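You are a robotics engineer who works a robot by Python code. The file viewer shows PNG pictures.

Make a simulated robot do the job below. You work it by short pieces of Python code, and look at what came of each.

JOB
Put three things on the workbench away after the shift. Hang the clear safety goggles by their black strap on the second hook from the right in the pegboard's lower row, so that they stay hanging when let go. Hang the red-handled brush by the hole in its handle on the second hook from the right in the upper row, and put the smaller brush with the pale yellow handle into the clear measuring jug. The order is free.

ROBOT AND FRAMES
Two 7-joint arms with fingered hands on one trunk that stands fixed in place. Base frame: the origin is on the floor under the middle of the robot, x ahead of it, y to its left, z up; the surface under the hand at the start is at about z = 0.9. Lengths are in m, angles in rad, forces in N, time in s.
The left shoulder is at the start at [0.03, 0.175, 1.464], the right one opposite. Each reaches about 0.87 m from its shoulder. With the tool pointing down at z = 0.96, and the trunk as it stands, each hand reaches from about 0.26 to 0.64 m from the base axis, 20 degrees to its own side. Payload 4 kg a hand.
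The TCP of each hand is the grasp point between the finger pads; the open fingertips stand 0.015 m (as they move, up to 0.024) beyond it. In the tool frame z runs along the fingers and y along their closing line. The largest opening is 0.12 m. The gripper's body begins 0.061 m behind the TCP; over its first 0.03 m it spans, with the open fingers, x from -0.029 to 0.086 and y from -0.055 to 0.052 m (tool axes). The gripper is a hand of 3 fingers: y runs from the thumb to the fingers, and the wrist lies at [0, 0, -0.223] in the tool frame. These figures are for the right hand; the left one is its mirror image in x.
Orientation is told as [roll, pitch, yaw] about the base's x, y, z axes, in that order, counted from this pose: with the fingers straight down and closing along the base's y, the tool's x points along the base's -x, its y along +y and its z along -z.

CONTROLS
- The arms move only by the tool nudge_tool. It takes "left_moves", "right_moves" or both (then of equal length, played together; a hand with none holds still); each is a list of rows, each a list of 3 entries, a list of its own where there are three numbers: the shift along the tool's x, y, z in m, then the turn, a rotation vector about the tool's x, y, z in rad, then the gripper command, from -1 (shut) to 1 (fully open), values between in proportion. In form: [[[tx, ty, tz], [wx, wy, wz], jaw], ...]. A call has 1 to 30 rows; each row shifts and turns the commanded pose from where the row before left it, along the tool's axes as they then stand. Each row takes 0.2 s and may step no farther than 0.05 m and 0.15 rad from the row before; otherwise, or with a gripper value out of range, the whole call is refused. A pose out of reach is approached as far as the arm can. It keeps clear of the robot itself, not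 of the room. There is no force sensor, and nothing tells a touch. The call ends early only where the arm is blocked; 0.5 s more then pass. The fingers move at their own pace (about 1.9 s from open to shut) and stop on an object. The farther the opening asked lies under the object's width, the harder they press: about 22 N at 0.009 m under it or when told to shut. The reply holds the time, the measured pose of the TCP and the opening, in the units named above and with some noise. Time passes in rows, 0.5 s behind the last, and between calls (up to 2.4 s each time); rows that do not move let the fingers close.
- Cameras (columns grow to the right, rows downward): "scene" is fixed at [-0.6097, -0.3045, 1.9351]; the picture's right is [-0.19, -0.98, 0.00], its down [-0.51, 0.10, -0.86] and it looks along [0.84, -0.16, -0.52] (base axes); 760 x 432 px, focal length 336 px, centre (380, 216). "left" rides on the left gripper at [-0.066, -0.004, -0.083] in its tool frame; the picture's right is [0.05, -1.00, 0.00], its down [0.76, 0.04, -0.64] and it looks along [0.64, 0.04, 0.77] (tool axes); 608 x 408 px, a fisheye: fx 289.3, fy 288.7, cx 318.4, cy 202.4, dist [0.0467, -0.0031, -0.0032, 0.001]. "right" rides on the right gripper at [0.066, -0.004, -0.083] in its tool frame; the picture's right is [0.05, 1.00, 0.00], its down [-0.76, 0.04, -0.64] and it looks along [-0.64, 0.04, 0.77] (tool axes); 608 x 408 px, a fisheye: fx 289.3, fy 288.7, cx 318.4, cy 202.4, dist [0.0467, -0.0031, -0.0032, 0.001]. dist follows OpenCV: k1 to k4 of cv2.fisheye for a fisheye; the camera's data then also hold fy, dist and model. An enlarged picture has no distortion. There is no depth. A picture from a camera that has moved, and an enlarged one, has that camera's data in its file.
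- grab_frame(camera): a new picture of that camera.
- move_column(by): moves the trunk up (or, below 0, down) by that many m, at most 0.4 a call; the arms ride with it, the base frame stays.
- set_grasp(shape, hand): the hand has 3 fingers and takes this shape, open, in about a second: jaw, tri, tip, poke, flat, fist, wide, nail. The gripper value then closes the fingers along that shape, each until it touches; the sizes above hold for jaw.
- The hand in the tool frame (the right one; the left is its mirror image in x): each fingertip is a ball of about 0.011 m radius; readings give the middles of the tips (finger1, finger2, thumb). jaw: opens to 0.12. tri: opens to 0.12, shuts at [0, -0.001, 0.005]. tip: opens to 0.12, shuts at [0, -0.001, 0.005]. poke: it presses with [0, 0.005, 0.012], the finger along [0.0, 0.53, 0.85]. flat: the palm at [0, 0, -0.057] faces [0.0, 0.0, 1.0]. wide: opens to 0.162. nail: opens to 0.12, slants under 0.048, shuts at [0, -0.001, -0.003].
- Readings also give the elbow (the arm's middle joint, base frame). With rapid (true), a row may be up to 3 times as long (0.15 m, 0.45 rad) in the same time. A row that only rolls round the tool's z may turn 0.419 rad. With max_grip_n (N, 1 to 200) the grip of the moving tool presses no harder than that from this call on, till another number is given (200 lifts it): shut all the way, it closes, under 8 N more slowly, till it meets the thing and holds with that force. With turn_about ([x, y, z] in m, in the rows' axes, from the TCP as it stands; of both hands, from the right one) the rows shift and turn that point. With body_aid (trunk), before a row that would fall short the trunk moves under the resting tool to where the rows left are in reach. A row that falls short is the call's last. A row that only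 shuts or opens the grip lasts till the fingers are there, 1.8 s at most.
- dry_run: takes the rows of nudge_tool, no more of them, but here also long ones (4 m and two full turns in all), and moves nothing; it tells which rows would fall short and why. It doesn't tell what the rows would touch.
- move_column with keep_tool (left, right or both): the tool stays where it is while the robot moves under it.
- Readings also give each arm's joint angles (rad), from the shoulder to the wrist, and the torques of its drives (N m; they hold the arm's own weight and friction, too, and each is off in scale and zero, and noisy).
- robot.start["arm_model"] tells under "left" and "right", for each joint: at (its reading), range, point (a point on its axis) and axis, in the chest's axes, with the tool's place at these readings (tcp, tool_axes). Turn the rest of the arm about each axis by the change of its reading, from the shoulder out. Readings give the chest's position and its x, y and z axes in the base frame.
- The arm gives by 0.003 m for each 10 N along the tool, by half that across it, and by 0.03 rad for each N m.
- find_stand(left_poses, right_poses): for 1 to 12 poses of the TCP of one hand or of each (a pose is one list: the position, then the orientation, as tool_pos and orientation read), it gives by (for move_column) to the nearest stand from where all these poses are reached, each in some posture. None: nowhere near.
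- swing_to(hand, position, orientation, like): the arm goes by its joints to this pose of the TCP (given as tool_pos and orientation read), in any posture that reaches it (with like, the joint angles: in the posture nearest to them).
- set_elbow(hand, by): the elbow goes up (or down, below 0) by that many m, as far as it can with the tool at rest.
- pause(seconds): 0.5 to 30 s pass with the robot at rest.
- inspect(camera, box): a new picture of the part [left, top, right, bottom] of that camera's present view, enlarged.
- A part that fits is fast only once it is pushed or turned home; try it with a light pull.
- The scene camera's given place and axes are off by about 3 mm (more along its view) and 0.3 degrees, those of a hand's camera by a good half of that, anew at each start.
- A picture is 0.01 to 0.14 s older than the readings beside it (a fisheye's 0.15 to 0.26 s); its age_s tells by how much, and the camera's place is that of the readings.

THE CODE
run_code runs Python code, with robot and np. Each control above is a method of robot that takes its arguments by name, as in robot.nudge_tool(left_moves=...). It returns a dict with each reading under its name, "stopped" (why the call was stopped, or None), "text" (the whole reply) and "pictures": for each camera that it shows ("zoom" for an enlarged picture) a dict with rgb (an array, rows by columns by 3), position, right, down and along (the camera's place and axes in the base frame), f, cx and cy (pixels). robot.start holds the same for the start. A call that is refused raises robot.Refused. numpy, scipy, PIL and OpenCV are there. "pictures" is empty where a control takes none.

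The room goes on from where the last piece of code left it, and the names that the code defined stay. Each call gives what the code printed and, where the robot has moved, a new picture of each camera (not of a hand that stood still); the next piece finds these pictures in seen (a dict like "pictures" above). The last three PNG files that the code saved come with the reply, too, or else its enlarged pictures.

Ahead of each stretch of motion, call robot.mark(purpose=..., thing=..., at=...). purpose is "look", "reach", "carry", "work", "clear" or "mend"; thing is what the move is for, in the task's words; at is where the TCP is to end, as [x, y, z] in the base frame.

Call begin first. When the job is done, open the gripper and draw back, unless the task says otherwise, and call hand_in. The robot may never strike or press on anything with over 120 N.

Request:
begin()

```text
The code runs in /workdir/runs/start0.
time_s: 0.0
left_tool_pos: [0.3094, -0.0052, 1.7314]
left_orientation: [-0.002, -0.003, 0.002]
left_grip_width: 0.12
left_shape: jaw
left_fingertips: [[-0.0152, 0.071, 0.004], [0.0153, 0.0705, 0.0051], [-0.0005, -0.0716, 0.0025]]
left_joint angles: [-1.293, 0.391, -0.677, 1.026, -0.044, 2.011, 2.187]
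left_joint torques: [-2.31, -5.78, -0.01, -4.86, -0.01, -0.01, 0.02]
left_elbow: [0.0947, 0.1439, 1.7892]
right_tool_pos: [0.2327, -0.2989, 1.7314]
right_orientation: [0.001, -0.001, -0.002]
right_grip_width: 0.12
right_shape: jaw
right_fingertips: [[0.0151, 0.0688, 0.0051], [-0.0153, 0.0698, 0.0044], [0.0003, -0.0718, 0.0022]]
right_joint angles: [0.995, -0.41, 0.646, 1.349, -0.091, 1.995, -1.988]
right_joint torques: [-1.06, -3.25, 1.21, -7.32, -0.07, 0.07, -0.05]
right_elbow: [-0.0115, -0.188, 1.7957]
trunk travel left (down, up): [-0.526, 0.014]
chest position: [0.0014, 0.0011, 1.4641]
chest axes: [[1.0, 0.0003, -0.0002], [-0.0003, 1.0, 0.0], [0.0002, 0.0, 1.0]]
at 0 s; pictures: scene, right, left
```

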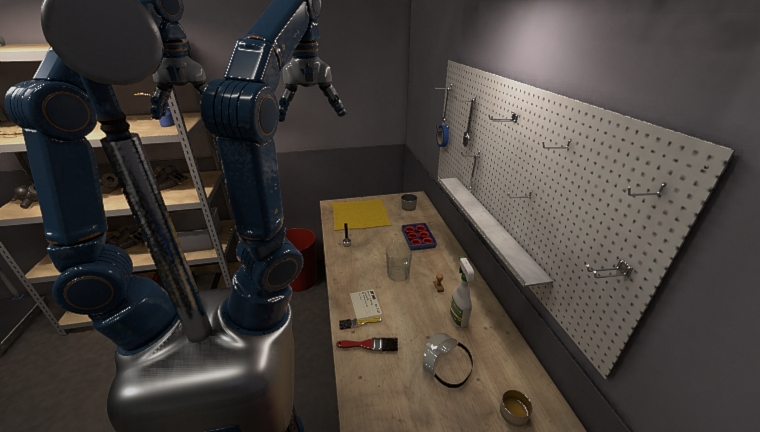

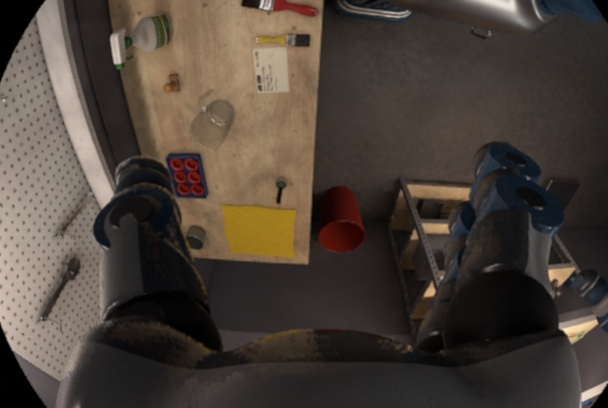

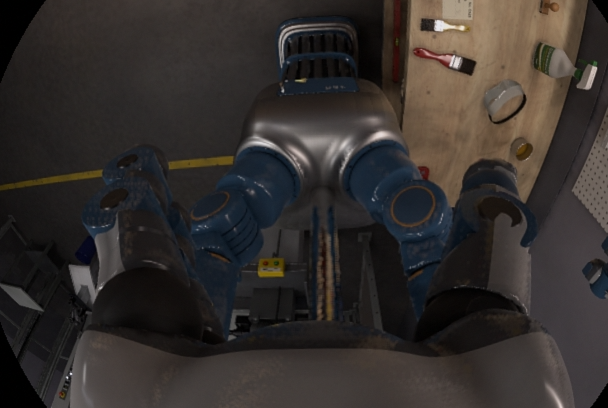

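```python
import pprint
s=robot.start
print(s.keys())
pprint.pprint(s['arm_model'])
for k,v in s['pictures'].items():
    print(k,{a:b for a,b in v.items() if a!='rgb'})
print(s['text'])
from PIL import Image
def zoom(cam,box,name):
    r=robot.inspect(camera=cam,box=box)
    p=r['pictures']['zoom']
    Image.fromarray(p['rgb']).save(name+'.png')
    print(name,p['rgb'].shape,{a:b for a,b in p.items() if a!='rgb'})
    return p
Z={}
Z['a']=zoom('scene',[310,220,560,432],'a')
Z['b']=zoom('scene',[420,50,740,300],'b')
```

```text
dict_keys(['stopped', 'text', 'time_s', 'left_tool_pos', 'left_orientation', 'left_grip_width', 'left_shape', 'left_fingertips', 'left_joint angles', 'left_joint torques', 'left_elbow', 'right_tool_pos', 'right_orientation', 'right_grip_width', 'right_shape', 'right_fingertips', 'right_joint angles', 'right_joint torques', 'right_elbow', 'trunk travel left (down, up)', 'chest position', 'chest axes', 'pictures', 'arm_model'])
{'left': {'at': [-1.29399,
                 0.39148,
                 -0.67666,
                 1.02678,
                 -0.04381,
                 2.00992,
                 2.18655],
          'axis': [[-0.0002, 0.3429, 0.9394],
                   [0.962, 0.2567, -0.0935],
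                   [-0.1041, 0.0279, -0.9942],
                   [0.5918, 0.8051, -0.0394],
                   [-0.7378, 0.5214, -0.4287],
                   [0.577, 0.8167, 0.0003],
                   [-0.0034, 0.0021, 1.0]],
          'point': [[0.0298, 0.1202, -0.1501],
                    [0.0297, 0.175, 0.0002],
                    [0.0401, 0.1722, 0.0995],
                    [0.0931, 0.1444, 0.3275],
                    [0.154, 0.1033, 0.4021],
                    [0.3081, -0.0056, 0.4917],
                    [0.3084, -0.0057, 0.4217]],
          'range': [[-2.25147, 2.25147],
                    [-1.46608, 2.05949],
                    [-2.56563, 2.56563],
                    [0.03491, 2.56563],
                    [-2.86234, 2.86234],
                    [-2.00713, 2.00713],
                    [-3.00197, 3.00197]],
          'slides': [False, False, False, False, False, False, False],
          'tcp': [0.3089, -0.006, 0.2691],
          'tool_axes': [[-1.0, -0.0007, -0.0034],
                        [-0.0007, 1.0, -0.0021],
                        [0.0034, -0.0021, -1.0]]},
 'right': {'at': [0.99484,
                  -0.40945,
                  0.6463,
                  1.34844,
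                  -0.09111,
                  1.99421,
                  -1.98776],
           'axis': [[0.0002, 0.3429, -0.9394],
                    [0.8386, 0.5117, 0.1869],
                    [-0.217, -0.0009, 0.9762],
                    [0.3686, 0.9259, 0.0828],
                    [0.8338, -0.3687, 0.411],
                    [0.4045, 0.9145, -0.0002],
                    [-0.0001, -0.0002, -1.0]],
           'point': [[0.0298, -0.1201, -0.1501],
                     [0.0297, -0.175, 0.0002],
                     [0.0081, -0.1751, 0.0977],
                     [-0.01, -0.1889, 0.3323],
                     [0.0572, -0.2222, 0.4054],
                     [0.2314, -0.2992, 0.4912],
                     [0.2314, -0.2992, 0.4212]],
           'range': [[-2.25147, 2.25147],
                     [-1.46608, 2.05949],
                     [-2.56563, 2.56563],
                     [0.03491, 2.56563],
                     [-2.86234, 2.86234],
                     [-2.00713, 2.00713],
                     [-3.00197, 3.00197]],
           'slides': [False, False, False, False, False, False, False],
           'tcp': [0.2314, -0.2992, 0.2686],
           'tool_axes': [[-1.0, -0.0005, 0.0001],
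                         [-0.0005, 1.0, -0.0002],
                         [-0.0001, -0.0002, -1.0]]}}
scene {'position': array([-0.6097, -0.3045,  1.9351]), 'right': array([-0.1879, -0.9822,  0.    ]), 'down': array([-0.508 ,  0.0972, -0.8558]), 'along': array([ 0.8406, -0.1608, -0.5172]), 'f': 336.3, 'cx': 380.0, 'cy': 216.0, 'age_s': 0.07}
right {'position': array([ 0.1658, -0.3037,  1.815 ]), 'right': array([-0.0566,  0.9984,  0.    ]), 'down': array([0.7639, 0.0433, 0.6439]), 'along': array([ 0.6429,  0.0365, -0.7651]), 'f': 289.3, 'cx': 318.4, 'cy': 202.4, 'fy': 288.7, 'dist': array([ 0.0467, -0.0031, -0.0032,  0.001 ]), 'model': 'fisheye', 'age_s': 0.236}
left {'position': array([ 0.3762, -0.01  ,  1.8157]), 'right': array([-0.0535, -0.9986,  0.0019]), 'down': array([-0.7662,  0.0423,  0.6412]), 'along': array([-0.6404,  0.0329, -0.7674]), 'f': 289.3, 'cx': 318.4, 'cy': 202.4, 'fy': 288.7, 'dist': array([ 0.0467, -0.0031, -0.0032,  0.001 ]), 'model': 'fisheye', 'age_s': 0.212}
time_s: 0.0
left_tool_pos: [0.3094, -0.0052, 1.7314]
left_orientation: [-0.002, -0.003, 0.002]
left_grip_width: 0.12
left_shape: jaw
left_fingertips: [[-0.0152, 0.071, 0.004], [0.0153, 0.0705, 0.0051], [-0.0005, -0.0716, 0.0025]]
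left_joint angles: [-1.293, 0.391, -0.677, 1.026, -0.044, 2.011, 2.187]
left_joint torques: [-2.31, -5.78, -0.01, -4.86, -0.01, -0.01, 0.02]
left_elbow: [0.0947, 0.1439, 1.7892]
right_tool_pos: [0.2327, -0.2989, 1.7314]
right_orientation: [0.001, -0.001, -0.002]
right_grip_width: 0.12
right_shape: jaw
right_fingertips: [[0.0151, 0.0688, 0.0051], [-0.0153, 0.0698, 0.0044], [0.0003, -0.0718, 0.0022]]
right_joint angles: [0.995, -0.41, 0.646, 1.349, -0.091, 1.995, -1.988]
right_joint torques: [-1.06, -3.25, 1.21, -7.32, -0.07, 0.07, -0.05]
right_elbow: [-0.0115, -0.188, 1.7957]
trunk travel left (down, up): [-0.526, 0.014]
chest position: [0.0014, 0.0011, 1.4641]
chest axes: [[1.0, 0.0003, -0.0002], [-0.0003, 1.0, 0.0], [0.0002, 0.0, 1.0]]
a (432, 760, 3) {'position': array([-0.6097, -0.3045,  1.9351]), 'right': array([-0.1879, -0.9822,  0.    ]), 'down': array([-0.508 ,  0.0972, -0.8558]), 'along': array([ 0.8406, -0.1608, -0.5172]), 'f': 685.2, 'cx': 267.9, 'cy': -8.2, 'age_s': 0.07}
b (432, 760, 3) {'position': array([-0.6097, -0.3045,  1.9351]), 'right': array([-0.1879, -0.9822,  0.    ]), 'down': array([-0.508 ,  0.0972, -0.8558]), 'along': array([ 0.8406, -0.1608, -0.5172]), 'f': 581.1, 'cx': 103.4, 'cy': 286.8, 'age_s': 0.07}
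at 0 s; pictures: a.png, b.png
```

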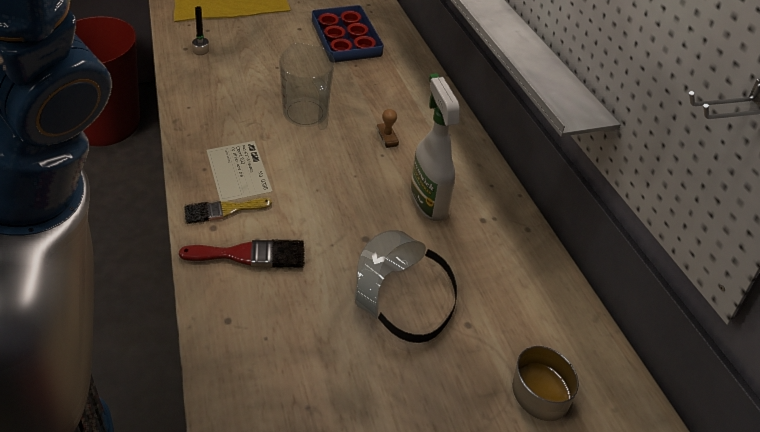

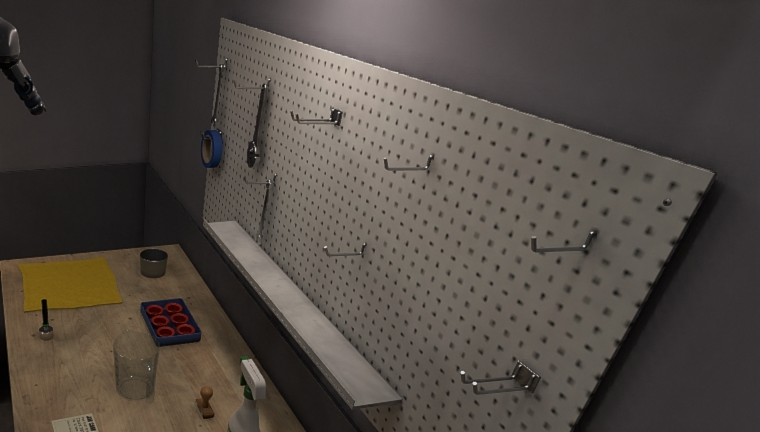

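```python
Z['c']=zoom('scene',[325,305,425,365],'c')
Z['d']=zoom('scene',[395,325,505,395],'d')
Z['e']=zoom('scene',[345,225,455,295],'e')
```

```text
c (432, 760, 3) {'position': array([-0.6097, -0.3045,  1.9351]), 'right': array([-0.1879, -0.9822,  0.    ]), 'down': array([-0.508 ,  0.0972, -0.8558]), 'along': array([ 0.8406, -0.1608, -0.5172]), 'f': 2421.2, 'cx': 416.0, 'cy': -640.8, 'age_s': 0.07}
d (432, 760, 3) {'position': array([-0.6097, -0.3045,  1.9351]), 'right': array([-0.1879, -0.9822,  0.    ]), 'down': array([-0.508 ,  0.0972, -0.8558]), 'along': array([ 0.8406, -0.1608, -0.5172]), 'f': 2075.3, 'cx': -52.0, 'cy': -672.7, 'age_s': 0.07}
e (432, 760, 3) {'position': array([-0.6097, -0.3045,  1.9351]), 'right': array([-0.1879, -0.9822,  0.    ]), 'down': array([-0.508 ,  0.0972, -0.8558]), 'along': array([ 0.8406, -0.1608, -0.5172]), 'f': 2075.3, 'cx': 256.6, 'cy': -55.5, 'age_s': 0.07}
at 0 s; pictures: c.png, d.png, e.png
```

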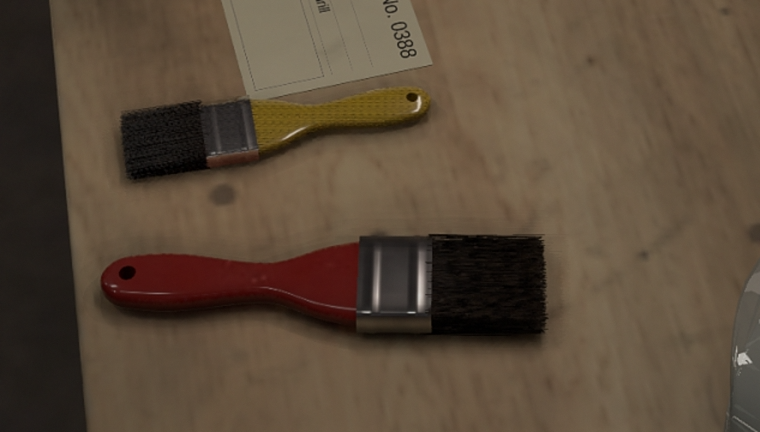

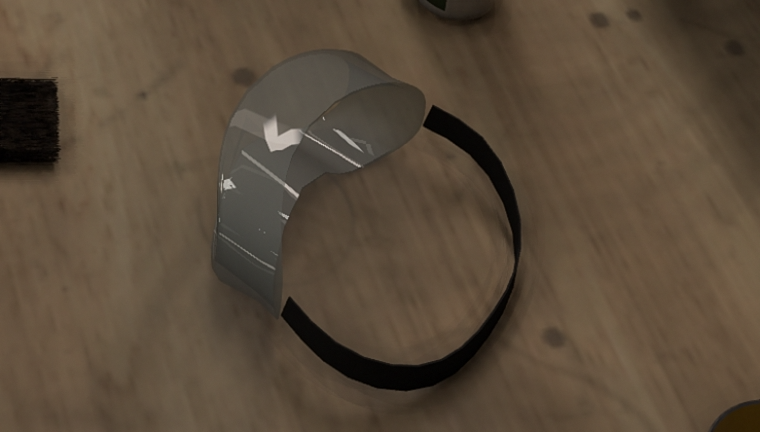

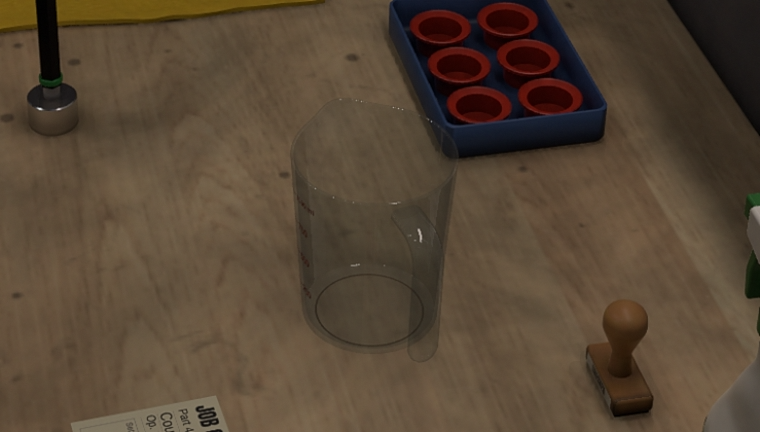

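```python
Z['f']=zoom('scene',[500,115,610,175],'f')
Z['g']=zoom('scene',[470,165,580,225],'g')
Z['h']=zoom('scene',[570,235,680,295],'h')
```

```text
f (432, 760, 3) {'position': array([-0.6097, -0.3045,  1.9351]), 'right': array([-0.1879, -0.9822,  0.    ]), 'down': array([-0.508 ,  0.0972, -0.8558]), 'along': array([ 0.8406, -0.1608, -0.5172]), 'f': 2323.4, 'cx': -829.1, 'cy': 706.5, 'age_s': 0.07}
g (432, 760, 3) {'position': array([-0.6097, -0.3045,  1.9351]), 'right': array([-0.1879, -0.9822,  0.    ]), 'down': array([-0.508 ,  0.0972, -0.8558]), 'along': array([ 0.8406, -0.1608, -0.5172]), 'f': 2323.4, 'cx': -621.8, 'cy': 361.1, 'age_s': 0.07}
h (432, 760, 3) {'position': array([-0.6097, -0.3045,  1.9351]), 'right': array([-0.1879, -0.9822,  0.    ]), 'down': array([-0.508 ,  0.0972, -0.8558]), 'along': array([ 0.8406, -0.1608, -0.5172]), 'f': 2323.4, 'cx': -1312.7, 'cy': -122.5, 'age_s': 0.07}
at 0 s; pictures: f.png, g.png, h.png
```

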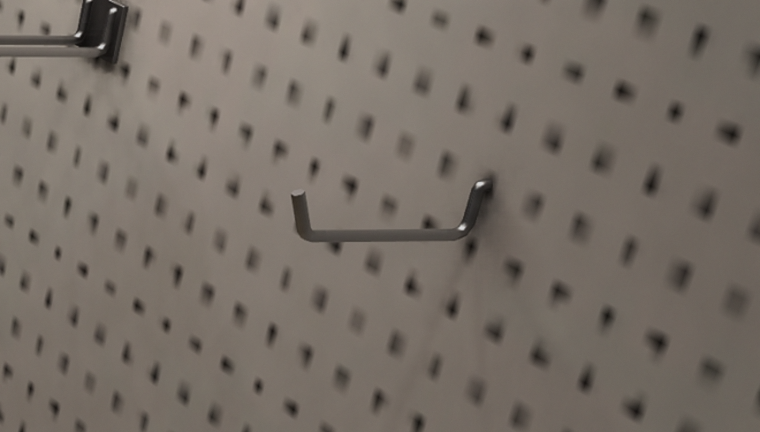

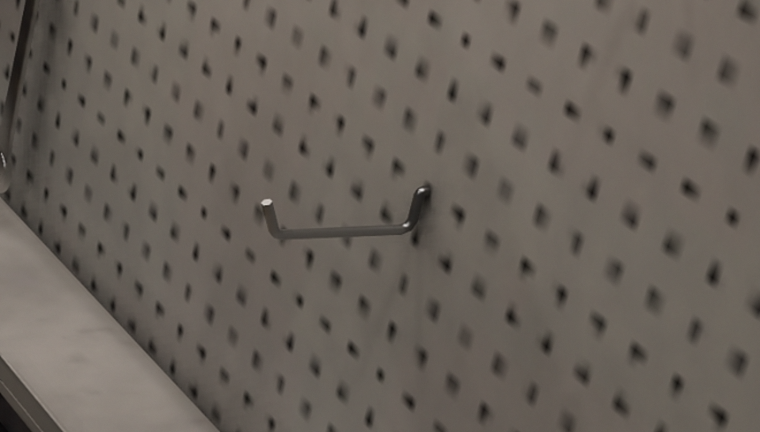

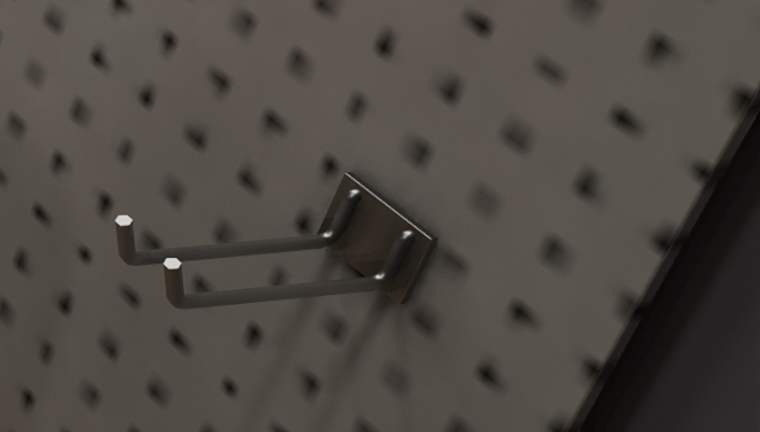

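```python
Z['i']=zoom('right',[0,60,150,360],'i')
Z['j']=zoom('right',[160,0,330,160],'j')
Z['k']=zoom('left',[400,0,600,170],'k')
```

```text
i (608, 608, 3) {'position': array([ 0.1658, -0.3037,  1.815 ]), 'right': array([-0.0566,  0.9984,  0.    ]), 'down': array([0.7639, 0.0433, 0.6439]), 'along': array([ 0.6429,  0.0365, -0.7651]), 'f': 141.7, 'cx': 303.8, 'cy': 303.8, 'age_s': 0.236}
j (608, 608, 3) {'position': array([ 0.1658, -0.3037,  1.815 ]), 'right': array([-0.0566,  0.9984,  0.    ]), 'down': array([0.7639, 0.0433, 0.6439]), 'along': array([ 0.6429,  0.0365, -0.7651]), 'f': 788.4, 'cx': 568.2, 'cy': 724.4, 'age_s': 0.236}
k (608, 608, 3) {'position': array([ 0.3762, -0.01  ,  1.8157]), 'right': array([-0.0535, -0.9986,  0.0019]), 'down': array([-0.7662,  0.0423,  0.6412]), 'along': array([-0.6404,  0.0329, -0.7674]), 'f': 299.6, 'cx': -34.7, 'cy': 642.3, 'age_s': 0.212}
at 0 s; pictures: i.png, j.png, k.png
```

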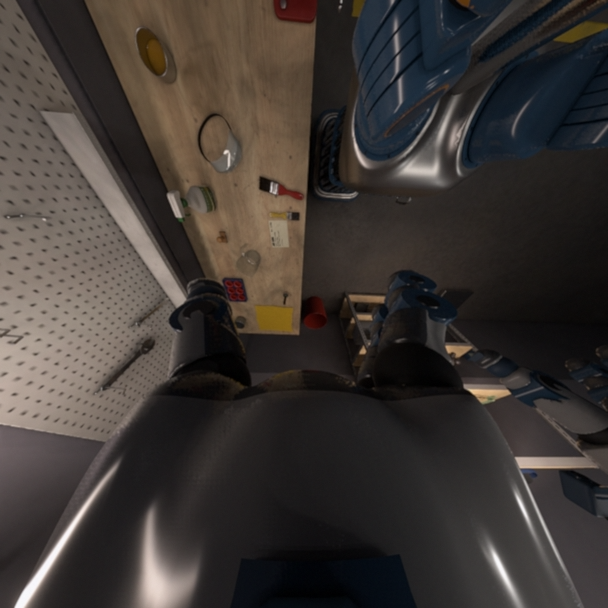

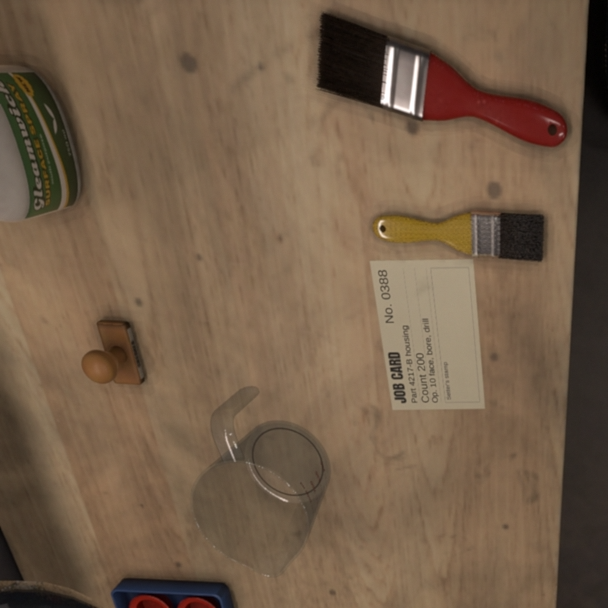

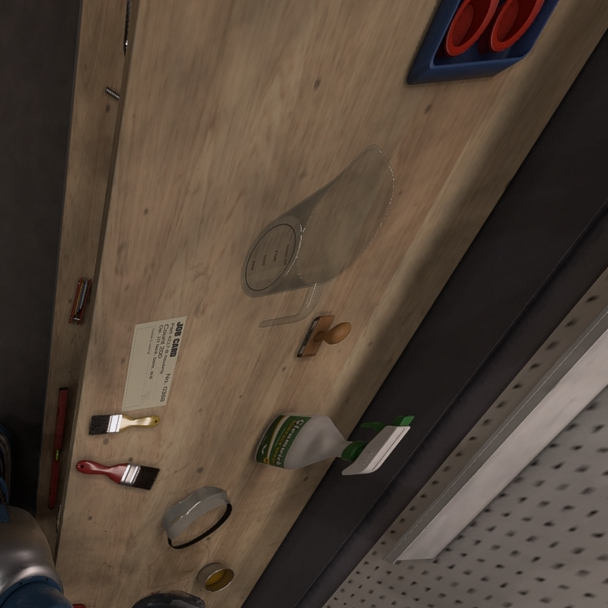

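```python
import cv2
def ray(p,u,v):
    if p.get('model')=='fisheye':
        K=np.array([[p['f'],0,p['cx']],[0,p['fy'],p['cy']],[0,0,1.]])
        xd=(u-p['cx'])/p['f']; yd=(v-p['cy'])/p['fy']
        rd=np.hypot(xd,yd); k=p['dist']; th=rd
        for _ in range(20):
            th=rd/(1+k[0]*th**2+k[1]*th**4+k[2]*th**6+k[3]*th**8)
        d=np.cos(th)*p['along']+np.sin(th)*(xd*p['right']+yd*p['down'])/max(rd,1e-9)
    else:
        d=p['along']+(u-p['cx'])/p['f']*p['right']+(v-p['cy'])/p['f']*p['down']
    return np.array(p['position'],float),d/np.linalg.norm(d)
def proj(p,X):
    d=np.array(X,float)-p['position']
    x,y,z=d@p['right'],d@p['down'],d@p['along']
    if p.get('model')=='fisheye':
        r=np.hypot(x,y); th=np.arctan2(r,z); k=p['dist']
        td=th*(1+k[0]*th**2+k[1]*th**4+k[2]*th**6+k[3]*th**8)
        return np.array([p['cx']+p['f']*td*x/r,p['cy']+p['fy']*td*y/r])
    return np.array([p['cx']+p['f']*x/z,p['cy']+p['f']*y/z])
def tri(obs):
    A=np.zeros((3,3));b=np.zeros(3);R=[]
    for p,u,v in obs:
        o,d=ray(p,u,v);M=np.eye(3)-np.outer(d,d);A+=M;b+=M@o;R.append((o,M))
    X=np.linalg.solve(A,b)
    return X,[round(float(np.linalg.norm(M@(X-o))),4) for o,M in R]
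def onplane(p,u,v,ax,val):
    o,d=ray(p,u,v);return o+d*(val-o[ax])/d[ax]
np.set_printoptions(precision=4,suppress=True)
print('red hole',tri([(Z['c'],127,272),(Z['j'],553,128)]))
print('yel hole',tri([(Z['c'],412,97),(Z['j'],383,228)]))
print('card corner',tri([(Z['c'],432,65),(Z['j'],370,261),(Z['k'],166,407)]))
print('card corner2',tri([(Z['c'],246,96),(Z['j'],474,259),(Z['k'],122,411)]))
S0=robot.start['pictures']
d=ray(Z['i'],25,216); print(proj(S0['right'],d[0]+d[1]))
Z['l']=zoom('left',[410,10,490,90],'l')
Z['m']=zoom('left',[475,70,545,140],'m')
Z['n']=zoom('right',[0,85,30,115],'n')
```

```text
red hole (array([ 0.2138, -0.314 ,  0.9051]), [0.001, 0.001])
yel hole (array([ 0.3025, -0.4782,  0.9011]), [0.0014, 0.0014])
card corner (array([ 0.3267, -0.4937,  0.8992]), [0.0022, 0.006, 0.0043])
card corner2 (array([ 0.3221, -0.3888,  0.9001]), [0.0017, 0.0028, 0.0017])
[ -5.8864 100.4914]
l (608, 608, 3) {'position': array([ 0.3762, -0.01  ,  1.8157]), 'right': array([-0.0535, -0.9986,  0.0019]), 'down': array([-0.7662,  0.0423,  0.6412]), 'along': array([-0.6404,  0.0329, -0.7674]), 'f': 1335.5, 'cx': -444.7, 'cy': 1168.7, 'age_s': 0.212}
m (608, 608, 3) {'position': array([ 0.3762, -0.01  ,  1.8157]), 'right': array([-0.0535, -0.9986,  0.0019]), 'down': array([-0.7662,  0.0423,  0.6412]), 'along': array([-0.6404,  0.0329, -0.7674]), 'f': 1381.6, 'cx': -830.4, 'cy': 890.5, 'age_s': 0.212}
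n (608, 608, 3) {'position': array([ 0.1658, -0.3037,  1.815 ]), 'right': array([-0.0566,  0.9984,  0.    ]), 'down': array([0.7639, 0.0433, 0.6439]), 'along': array([ 0.6429,  0.0365, -0.7651]), 'f': 1397.2, 'cx': 2691.5, 'cy': 1117.5, 'age_s': 0.236}
at 0 s; pictures: l.png, m.png, n.png
```

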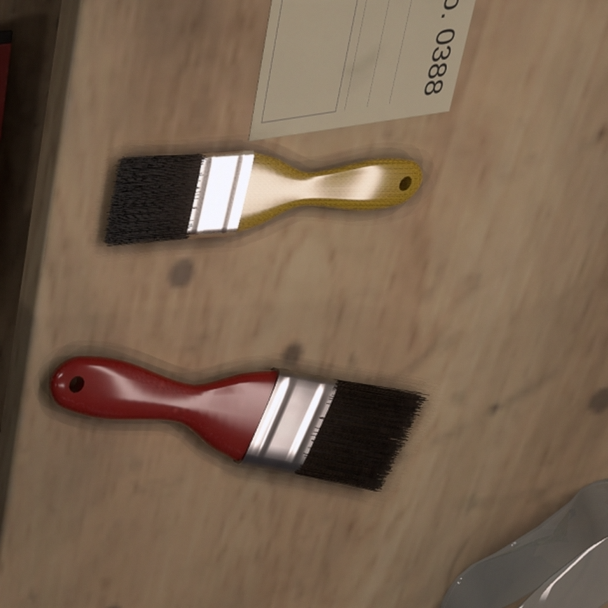

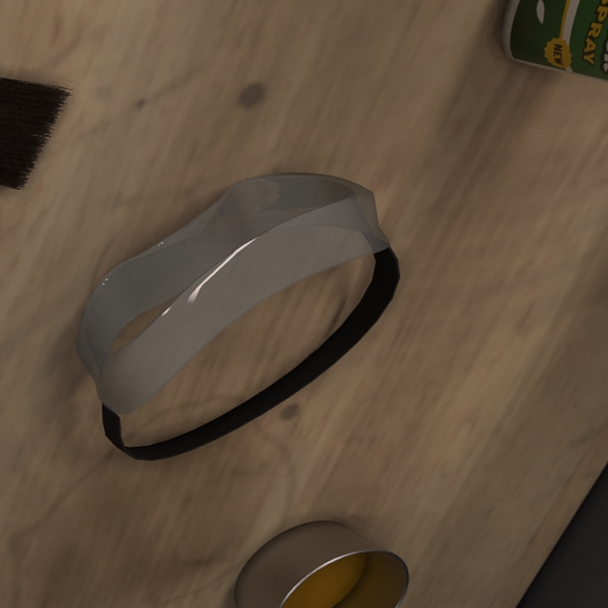

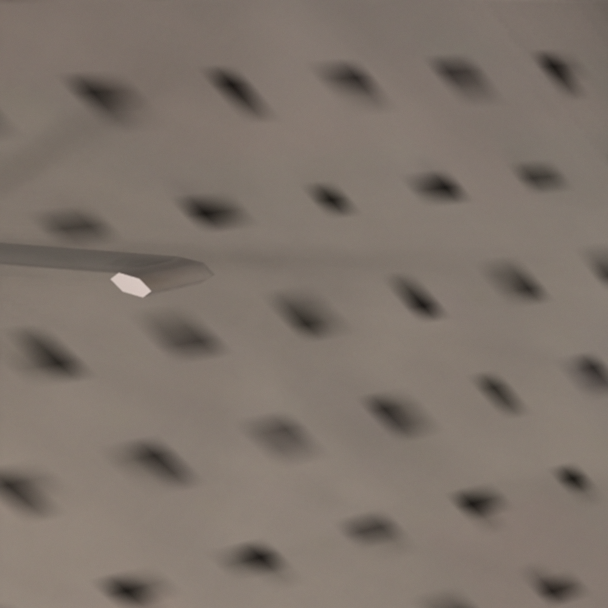

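```python
print('lower tip',tri([(Z['g'],266,202),(Z['n'],131,284)]))
print('lower bend',tri([(Z['g'],277,234),(Z['n'],203,270)]))
print('lower root',tri([(Z['g'],424,189),(Z['i'],7,217)]))
print('red hole',tri([(Z['c'],127,272),(Z['j'],553,128),(Z['l'],76,384)]))
print('yel hole',tri([(Z['c'],412,97),(Z['j'],383,228),(Z['l'],405,183)]))
print('card corner',tri([(Z['c'],432,65),(Z['j'],370,261),(Z['l'],450,110)]))
print('card corner2',tri([(Z['c'],246,96),(Z['j'],474,259),(Z['l'],249,139)]))
print('knot',tri([(Z['c'],222,194),(Z['j'],494,189),(Z['l'],181,272)]))
print('knot2',tri([(Z['d'],243,76),(Z['j'],189,63),(Z['m'],251,95)]))
print('knot3',tri([(Z['d'],554,337),(Z['m'],290,411)]))
Xl=tri([(Z['g'],266,202),(Z['n'],131,284)])[0]
Xu=onplane(Z['f'],298,193,1,Xl[1]);print('upper tip est',Xu)
for c in ['right','left']:
    print(c,proj(S0[c],Xu),proj(S0[c],Xl))
```

```text
lower tip (array([ 0.2599, -0.8927,  1.4406]), [0.0019, 0.0019])
lower bend (array([ 0.2607, -0.9025,  1.4219]), [0.0014, 0.0014])
lower root (array([ 0.2602, -0.9739,  1.4395]), [0.0019, 0.0019])
red hole (array([ 0.2111, -0.3134,  0.9091]), [0.0006, 0.0029, 0.0025])
yel hole (array([ 0.2988, -0.4767,  0.9057]), [0.0009, 0.0036, 0.0029])
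card corner (array([ 0.3294, -0.4944,  0.8952]), [0.0017, 0.0043, 0.003])
card corner2 (array([ 0.3221, -0.3882,  0.8992]), [0.0009, 0.0033, 0.0026])
knot (array([ 0.2623, -0.3678,  0.8948]), [0.0011, 0.0035, 0.0026])
knot2 (array([ 0.1835, -0.6387,  0.8964]), [0.0005, 0.0039, 0.0035])
knot3 (array([-0.012 , -0.7478,  0.8972]), [0.0018, 0.0018])
upper tip est [ 0.1597 -0.8927  1.6422]
right [-101.7081  101.4953] [ 4.3549 99.5716]
left [719.8063 210.1682] [682.8377 125.0188]
at 0 s; pictures: none, as the robot has not moved
```

```python
Z['o']=zoom('scene',[260,40,380,130],'o')
Z['p']=zoom('left',[470,60,550,140],'p')
Z['q']=zoom('right',[170,70,260,160],'q')
for n,(u,v) in dict(tip=(298,193),bend=(306,236),knee=(463,234),root=(484,186)).items():
    print('upper',n,onplane(Z['f'],u,v,0,0.1597))
for n,(u,v) in dict(tip=(266,202),bend=(276,234),knee=(408,228),root=(424,189)).items():
    print('lower',n,onplane(Z['g'],u,v,0,0.26))
```

```text
o (432, 760, 3) {'position': array([-0.6097, -0.3045,  1.9351]), 'right': array([-0.1879, -0.9822,  0.    ]), 'down': array([-0.508 ,  0.0972, -0.8558]), 'along': array([ 0.8406, -0.1608, -0.5172]), 'f': 1614.1, 'cx': 668.0, 'cy': 844.8, 'age_s': 0.07}
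p (608, 608, 3) {'position': array([ 0.3762, -0.01  ,  1.8157]), 'right': array([-0.0535, -0.9986,  0.0019]), 'down': array([-0.7662,  0.0423,  0.6412]), 'along': array([-0.6404,  0.0329, -0.7674]), 'f': 1184.4, 'cx': -684.9, 'cy': 843.3, 'age_s': 0.212}
q (608, 608, 3) {'position': array([ 0.1658, -0.3037,  1.815 ]), 'right': array([-0.0566,  0.9984,  0.    ]), 'down': array([0.7639, 0.0433, 0.6439]), 'along': array([ 0.6429,  0.0365, -0.7651]), 'f': 1557.0, 'cx': 927.8, 'cy': 834.9, 'age_s': 0.236}
upper tip [ 0.1597 -0.8927  1.6422]
upper bend [ 0.1597 -0.901   1.6244]
upper knee [ 0.1597 -0.9707  1.6206]
upper root [ 0.1597 -0.9736  1.6399]
lower tip [ 0.26   -0.8919  1.4388]
lower bend [ 0.26   -0.9008  1.421 ]
lower knee [ 0.26   -0.9699  1.4173]
lower root [ 0.26   -0.9731  1.4378]
at 0 s; pictures: o.png, p.png, q.png
```

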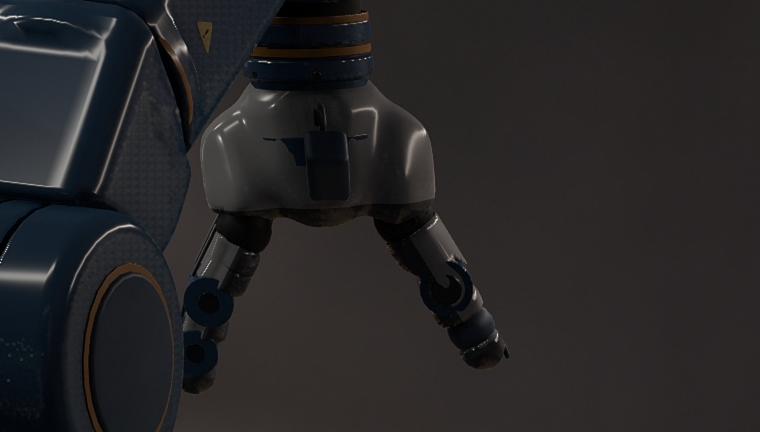

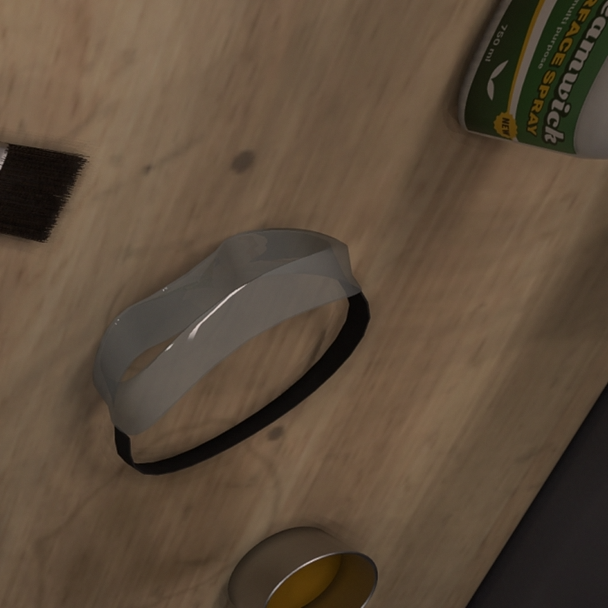

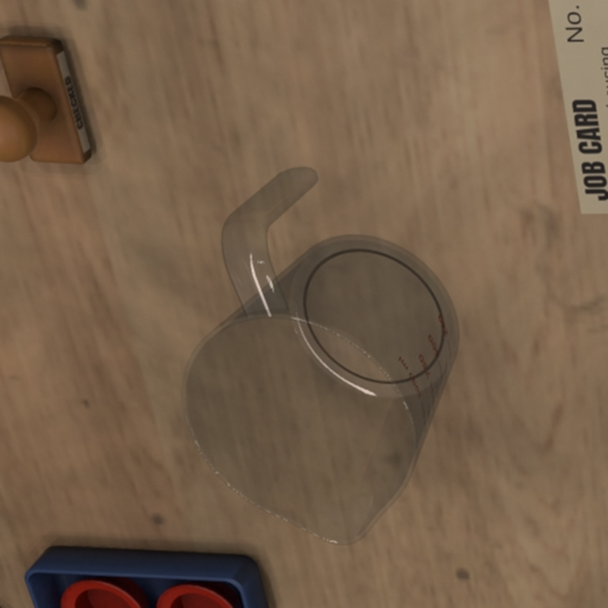

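```python
print('jug bottom ring',tri([(Z['e'],369,310),(Z['q'],375,317)]))
print('jug spout',tri([(Z['e'],340,98),(Z['q'],347,543),(Z['k'],375,146)]))
zr=tri([(Z['e'],340,98),(Z['q'],347,543)])[0][2]
def circ(P):
    P=np.array(P);A=np.c_[2*P[:,:2],np.ones(len(P))];s=np.linalg.lstsq(A,(P[:,:2]**2).sum(1),rcond=None)[0]
    return s[:2],np.sqrt(s[2]+s[0]**2+s[1]**2)
for z in [1.02,1.03,1.04,1.05,1.06]:
    print(z,circ([onplane(Z['e'],u,v,2,z) for u,v in [(292,155),(303,180),(340,199),(384,204),(430,192),(457,160),(445,130)]]),
      circ([onplane(Z['q'],u,v,2,z) for u,v in [(186,390),(200,345),(245,316),(310,322),(370,355),(405,410),(200,455)]]))
print('ring r',circ([onplane(Z['q'],u,v,2,0.903) for u,v in [(305,305),(360,250),(445,330),(392,383)]]))
print('strap end A top',tri([(Z['d'],433,105),(Z['m'],392,247)]),tri([(Z['d'],424,124),(Z['m'],374,252)]))
print('strap end B top',tri([(Z['d'],290,297),(Z['m'],120,416)]),tri([(Z['d'],281,313),(Z['m'],102,403)]))
print('bottle head',tri([(Z['a'],452,112),(Z['k'],358,474)]),tri([(Z['a'],436,76),(Z['k'],413,418)]))
print('shelf corner',tri([(Z['a'],563,132),(Z['k'],394,559),(Z['i'],42,113)]),tri([(Z['a'],620,125),(Z['k'],435,558)]))
for nm,pts in dict(red=[(566,131),(553,128),(545,109),(538,143),(478,93),(470,115),(430,54),(422,119),(388,39),(381,106),(323,13),(318,87)],yel=[(374,227),(383,228),(400,214),(400,242),(436,221),(436,240),(471,212),(473,256),(500,213),(500,258),(544,214),(543,262)]).items():
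    print(nm)
    for u,v in pts: print('  ',(u,v),onplane(Z['j'],u,v,2,0.907))
print('card',[onplane(Z['j'],u,v,2,0.897) for u,v in [(370,261),(474,259)]])
```

```text
jug bottom ring (array([ 0.552 , -0.6154,  0.8889]), [0.0025, 0.0025])
jug spout (array([ 0.6133, -0.6016,  1.0452]), [0.0022, 0.0044, 0.0027])
1.02 (array([ 0.5728, -0.6178]), np.float64(0.06072464733147108)) (array([ 0.5608, -0.625 ]), np.float64(0.06104605899666218))
1.03 (array([ 0.5599, -0.6144]), np.float64(0.06006106250652037)) (array([ 0.5559, -0.621 ]), np.float64(0.060278184040728496))
1.04 (array([ 0.547, -0.611]), np.float64(0.05939747768156326)) (array([ 0.5509, -0.617 ]), np.float64(0.059510309084794065))
1.05 (array([ 0.534 , -0.6076]), np.float64(0.05873389285660614)) (array([ 0.5459, -0.6129]), np.float64(0.058742434128864054))
1.06 (array([ 0.5211, -0.6041]), np.float64(0.058070308031660973)) (array([ 0.541 , -0.6089]), np.float64(0.057974559172931955))
ring r (array([ 0.5474, -0.6131]), np.float64(0.04074863244750326))
strap end A top (array([ 0.1058, -0.7219,  0.9458]), [0.0005, 0.0005]) (array([ 0.1011, -0.7166,  0.9385]), [0.0011, 0.0011])
strap end B top (array([ 0.0095, -0.6037,  0.9418]), [0.0011, 0.0011]) (array([ 0.0118, -0.6006,  0.9249]), [0.0016, 0.0016])
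bottle head (array([ 0.2111, -0.7807,  1.1515]), [0.0023, 0.0023]) (array([ 0.2991, -0.789 ,  1.1638]), [0.0013, 0.0013])
shelf corner (array([ 0.0655, -0.8992,  1.241 ]), [0.023, 0.0178, 0.0406]) (array([ 0.0588, -0.9743,  1.2264]), [0.0005, 0.0005])
red
   (566, 131) [ 0.2153 -0.3029  0.907 ]
   (553, 128) [ 0.2137 -0.3149  0.907 ]
   (545, 109) [ 0.2004 -0.3228  0.907 ]
   (538, 143) [ 0.2257 -0.3284  0.907 ]
   (478, 93) [ 0.1925 -0.3834  0.907 ]
   (470, 115) [ 0.2086 -0.3909  0.907 ]
   (430, 54) [ 0.1681 -0.425   0.907 ]
   (422, 119) [ 0.214  -0.4348  0.907 ]
   (388, 39) [ 0.1601 -0.4609  0.907 ]
   (381, 106) [ 0.2067 -0.4714  0.907 ]
   (323, 13) [ 0.1464 -0.5149  0.907 ]
   (318, 87) [ 0.1964 -0.5264  0.907 ]
yel
   (374, 227) [ 0.3014 -0.4872  0.907 ]
   (383, 228) [ 0.3017 -0.4785  0.907 ]
   (400, 214) [ 0.2891 -0.4608  0.907 ]
   (400, 242) [ 0.3127 -0.4627  0.907 ]
   (436, 221) [ 0.2929 -0.4261  0.907 ]
   (436, 240) [ 0.309  -0.4269  0.907 ]
   (471, 212) [ 0.2835 -0.3917  0.907 ]
   (473, 256) [ 0.3208 -0.3906  0.907 ]
   (500, 213) [ 0.2827 -0.3635  0.907 ]
   (500, 258) [ 0.321  -0.3635  0.907 ]
   (544, 214) [ 0.2811 -0.3207  0.907 ]
   (543, 262) [ 0.3221 -0.3202  0.907 ]
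card [array([ 0.3329, -0.4963,  0.897 ]), array([ 0.3251, -0.3906,  0.897 ])]
at 0 s; pictures: none, as the robot has not moved
```

```python
top=[(433,105),(470,122),(500,160),(518,215),(521,255),(500,300),(470,345),(430,364),(380,364),(330,340),(290,297)]
for u,v in top:
    X=onplane(Z['d'],u,v,2,0.944); print((u,v),X,proj(Z['m'],X),proj(Z['i'],X))
print('lens top outer')
for u,v in [(212,262),(216,200),(222,140),(250,90),(300,55),(345,50),(390,78),(425,95)]:
    X=onplane(Z['d'],u,v,2,0.968); print((u,v),X,proj(Z['m'],X),proj(Z['i'],X))
print('lens top inner')
for u,v in [(281,290),(280,230),(290,170),(315,122),(350,95),(400,83)]:
    X=onplane(Z['d'],u,v,2,0.968); print((u,v),X,proj(Z['m'],X),proj(Z['i'],X))
Z['r']=zoom('scene',[480,235,580,295],'r')
print([onplane(Z['a'],u,v,2,1.2264) for u,v in [(563,132),(620,125),(452,0),(490,0)]])
Z['s']=zoom('right',[150,0,270,30],'s')
```

```text
(433, 105) [ 0.1075 -0.7231  0.944 ] [394.5037 242.935 ] [207.8581 159.8005]
(470, 122) [ 0.0927 -0.7393  0.944 ] [409.5326 267.6915] [202.67   154.5841]
(500, 160) [ 0.0661 -0.7456  0.944 ] [397.5477 313.1162] [198.4991 145.1817]
(518, 215) [ 0.0318 -0.741   0.944 ] [361.6758 370.1225] [196.0727 132.5064]
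(521, 255) [ 0.0089 -0.7325  0.944 ] [330.0819 406.9694] [195.7766 123.6263]
(500, 300) [-0.0134 -0.7108  0.944 ] [279.1027 442.9014] [199.0881 114.807 ]
(470, 345) [-0.034  -0.6855  0.944 ] [225.2926 475.3955] [203.7724 106.4087]
(430, 364) [-0.0398 -0.6616  0.944 ] [184.3631 485.7694] [209.8109 104.3802]
(380, 364) [-0.0351 -0.6368  0.944 ] [148.8855 480.8587] [217.1358 107.153 ]
(330, 340) [-0.018  -0.6164  0.944 ] [127.467  457.4096] [224.1468 115.1385]
(290, 297) [ 0.0088 -0.6041  0.944 ] [124.2238 418.0525] [229.4193 126.4918]
lens top outer
(212, 262) [ 0.0202 -0.5637  0.968 ] [ 85.642  418.0575] [238.4305 130.1266]
(216, 200) [ 0.0549 -0.5766  0.968 ] [128.4998 360.5444] [237.2515 143.3056]
(222, 140) [ 0.0902 -0.5909  0.968 ] [176.7255 298.5601] [235.8413 155.7007]
(250, 90) [ 0.1188 -0.6161  0.968 ] [242.1016 244.3313] [231.5362 164.8272]
(300, 55) [ 0.1365 -0.6516  0.968 ] [319.9752 207.5356] [224.351  169.8387]
(345, 50) [ 0.135 -0.678  0.968] [366.5414 207.6601] [218.0396 168.8921]
(390, 78) [ 0.1118 -0.6962  0.968 ] [378.7283 249.3153] [211.8316 161.0106]
(425, 95) [ 0.0972 -0.7112  0.968 ] [392.4774 274.3888] [206.8807 155.7745]
lens top inner
(281, 290) [-0.0016 -0.5936  0.968 ] [121.0787 449.5271] [228.9157 120.3686]
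(280, 230) [ 0.0313 -0.6042  0.968 ] [159.3412 396.6978] [228.5472 133.6697]
(290, 170) [ 0.0651 -0.6212  0.968 ] [211.0809 339.2286] [226.6387 146.1516]
(315, 122) [ 0.0918 -0.6448  0.968 ] [271.5563 290.6381] [222.7491 155.1812]
(350, 95) [ 0.1051 -0.67    0.968 ] [326.5835 264.1636] [217.6216 159.2617]
(400, 83) [ 0.1075 -0.7004  0.968 ] [382.567  256.7508] [210.4261 159.4931]
r (432, 760, 3) {'position': array([-0.6097, -0.3045,  1.9351]), 'right': array([-0.1879, -0.9822,  0.    ]), 'down': array([-0.508 ,  0.0972, -0.8558]), 'along': array([ 0.8406, -0.1608, -0.5172]), 'f': 2421.2, 'cx': -700.0, 'cy': -136.8, 'age_s': 0.07}
[array([ 0.0616, -0.8818,  1.2264]), array([ 0.0593, -0.9749,  1.2264]), array([ 0.4438, -0.8736,  1.2264]), array([ 0.4298, -0.9468,  1.2264])]
s (608, 608, 3) {'position': array([ 0.1658, -0.3037,  1.815 ]), 'right': array([-0.0566,  0.9984,  0.    ]), 'down': array([0.7639, 0.0433, 0.6439]), 'along': array([ 0.6429,  0.0365, -0.7651]), 'f': 1035.7, 'cx': 803.1, 'cy': 1136.0, 'age_s': 0.236}
at 0 s; pictures: r.png, s.png
```

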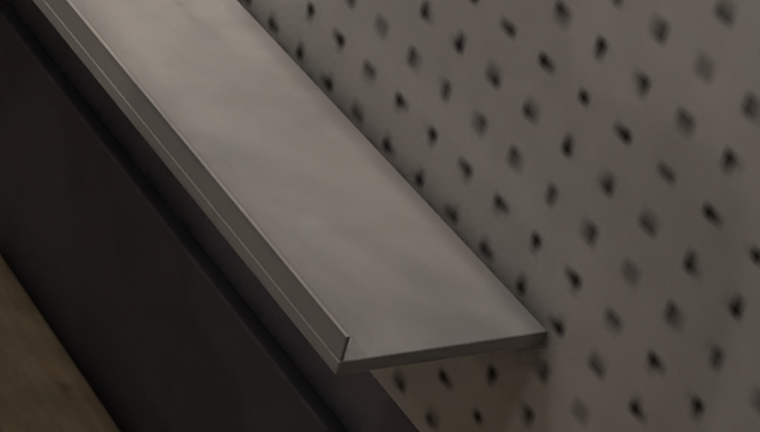

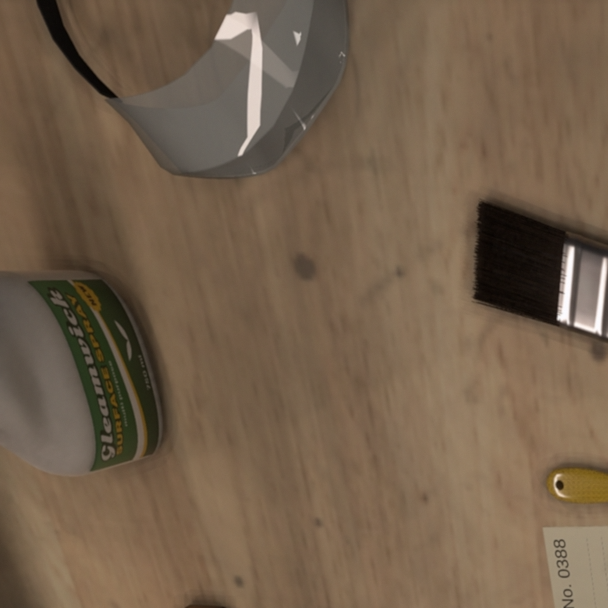

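```python
Z['t']=zoom('right',[110,0,290,6],'t')
mc=np.array([(392,247),(400,275),(385,310),(340,357),(280,402),(220,435),(170,455),(138,461),(122,445),(120,416)],float)
def dcurve(q,C):
    a=C[:-1];b=C[1:];t=np.clip(((q-a)*(b-a)).sum(1)/((b-a)**2).sum(1),0,1)
    return np.linalg.norm(a+t[:,None]*(b-a)-q,axis=1).min()
for u,v in top:
    zs=np.arange(0.91,1.0,0.001)
    e=[dcurve(proj(Z['m'],onplane(Z['d'],u,v,2,z)),mc) for z in zs]
    z=zs[np.argmin(e)];X=onplane(Z['d'],u,v,2,z)
    print((u,v),X,round(min(e),1),proj(Z['t'],X))
```

```text
t (608, 608, 3) {'position': array([ 0.1658, -0.3037,  1.815 ]), 'right': array([-0.0566,  0.9984,  0.    ]), 'down': array([0.7639, 0.0433, 0.6439]), 'along': array([ 0.6429,  0.0365, -0.7651]), 'f': 656.8, 'cx': 682.6, 'cy': 895.5, 'age_s': 0.236}
(433, 105) [ 0.1039 -0.721   0.949 ] 0.0 [235.9499 221.9594]
(470, 122) [ 0.0892 -0.7371  0.949 ] 8.6 [211.7496 197.5578]
(500, 160) [ 0.0811 -0.7554  0.922 ] 2.1 [203.9375 188.286 ]
(518, 215) [ 0.048 -0.752  0.919] 0.2 [194.5983 135.8392]
(521, 255) [ 0.0271 -0.745   0.915 ] 0.2 [195.308 102.079]
(500, 300) [ 0.0035 -0.7223  0.916 ] 0.0 [210.0882  62.0328]
(470, 345) [-0.0166 -0.6971  0.914 ] 0.3 [232.2792  28.2427]
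(430, 364) [-0.0255 -0.6706  0.919 ] 0.3 [257.4624  11.7697]
(380, 364) [-0.0264 -0.6418  0.929 ] 0.2 [286.7321   8.4901]
(330, 340) [-0.0156 -0.6176  0.94  ] 0.5 [314.81    27.3979]
(290, 297) [-0.0025 -0.5987  0.962 ] 0.0 [331.87    45.6226]
at 0 s; pictures: t.png
```

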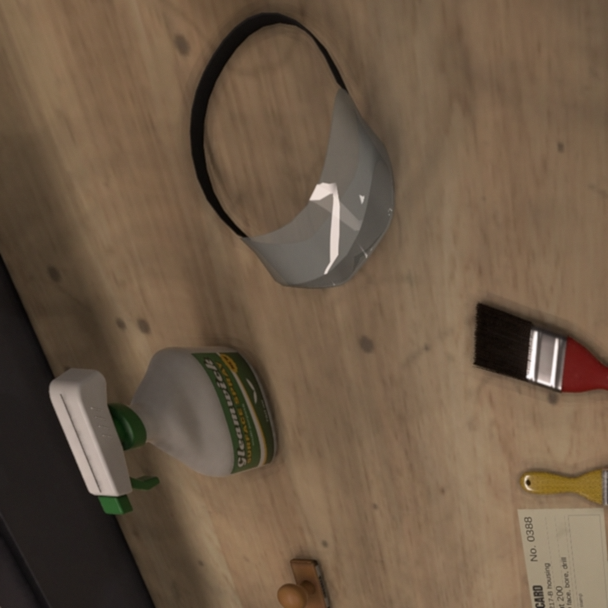

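```python
from scipy.spatial.transform import Rotation as Rot, Slerp
R0=np.diag([-1.,1,-1])
def o2R(o): return Rot.from_euler('xyz',o).as_matrix()@R0
def R2o(R): return Rot.from_matrix(R@R0.T).as_euler('xyz')
def unit(v): v=np.array(v,float);return v/np.linalg.norm(v)
def frame(z,x):
    z=unit(z);x=np.array(x,float);x=unit(x-(x@z)*z);return np.c_[x,np.cross(z,x),z]
def rv(v): return Rot.from_rotvec(v).as_matrix()
def rows_of(poses,p,R):
    out=[]
    for q,Q,g in poses:
        out.append([(R.T@(q-p)).tolist(),Rot.from_matrix(R.T@Q).as_rotvec().tolist(),float(g)]);p,R=q,Q
    return out
def readings(n=12):
    P=[];O=[];F=[];W=[];T=[]
    for i in range(n):
        r=robot.grab_frame(camera='scene') if False else robot.dry_run(right_moves=[[[0,0,0],[0,0,0],1]])
        return r
r=robot.grab_frame(camera='right');print(r['text']);print({a:b for a,b in r['pictures']['right'].items() if a!='rgb'})
r=robot.grab_frame(camera='right');print(r['text']);print({a:b for a,b in r['pictures']['right'].items() if a!='rgb'})
cp=np.array([0.2327,-0.2989,1.7314]);cR=R0.copy();cg=1.0
Ry=frame([0,0,-1],[0,-1,0])
ph=np.array([0.76,-0.65,0])
Rj=frame(ph*0.87+[0,0,-0.5],[0,0,1])
test=[(np.array([0.30,-0.46,1.05]),Ry,0),(np.array([0.30,-0.46,0.915]),Ry,0),(np.array([0.30,-0.46,1.05]),Ry,0),(np.array([0.57,-0.63,1.2]),Rj,0),(np.array([0.57,-0.63,1.04]),Rj,0)]
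r=robot.dry_run(right_moves=rows_of(test,cp,cR));print(r)
```

```text
taken
{'position': array([ 0.1658, -0.3037,  1.815 ]), 'right': array([-0.0566,  0.9984,  0.    ]), 'down': array([0.7639, 0.0433, 0.6439]), 'along': array([ 0.6429,  0.0365, -0.7651]), 'f': 289.3, 'cx': 318.4, 'cy': 202.4, 'fy': 288.7, 'dist': array([ 0.0467, -0.0031, -0.0032,  0.001 ]), 'model': 'fisheye', 'age_s': 0.236}
taken
{'position': array([ 0.1658, -0.3037,  1.815 ]), 'right': array([-0.0566,  0.9984,  0.    ]), 'down': array([0.7639, 0.0433, 0.6439]), 'along': array([ 0.6429,  0.0365, -0.7651]), 'f': 289.3, 'cx': 318.4, 'cy': 202.4, 'fy': 288.7, 'dist': array([ 0.0467, -0.0031, -0.0032,  0.001 ]), 'model': 'fisheye', 'age_s': 0.236}
{'stopped': None, 'text': 'every row is in reach\nright fingertips at the last pose, as now bent (base frame): [[0.532, -0.691, 1.051], [0.521, -0.682, 1.025], [0.618, -0.577, 1.039]]', 'every row is in reach': '', 'right fingertips at the last pose, as now bent (base frame)': [[0.532, -0.691, 1.051], [0.521, -0.682, 1.025], [0.618, -0.577, 1.039]], 'pictures': {}}
at 0 s; pictures: scene
```

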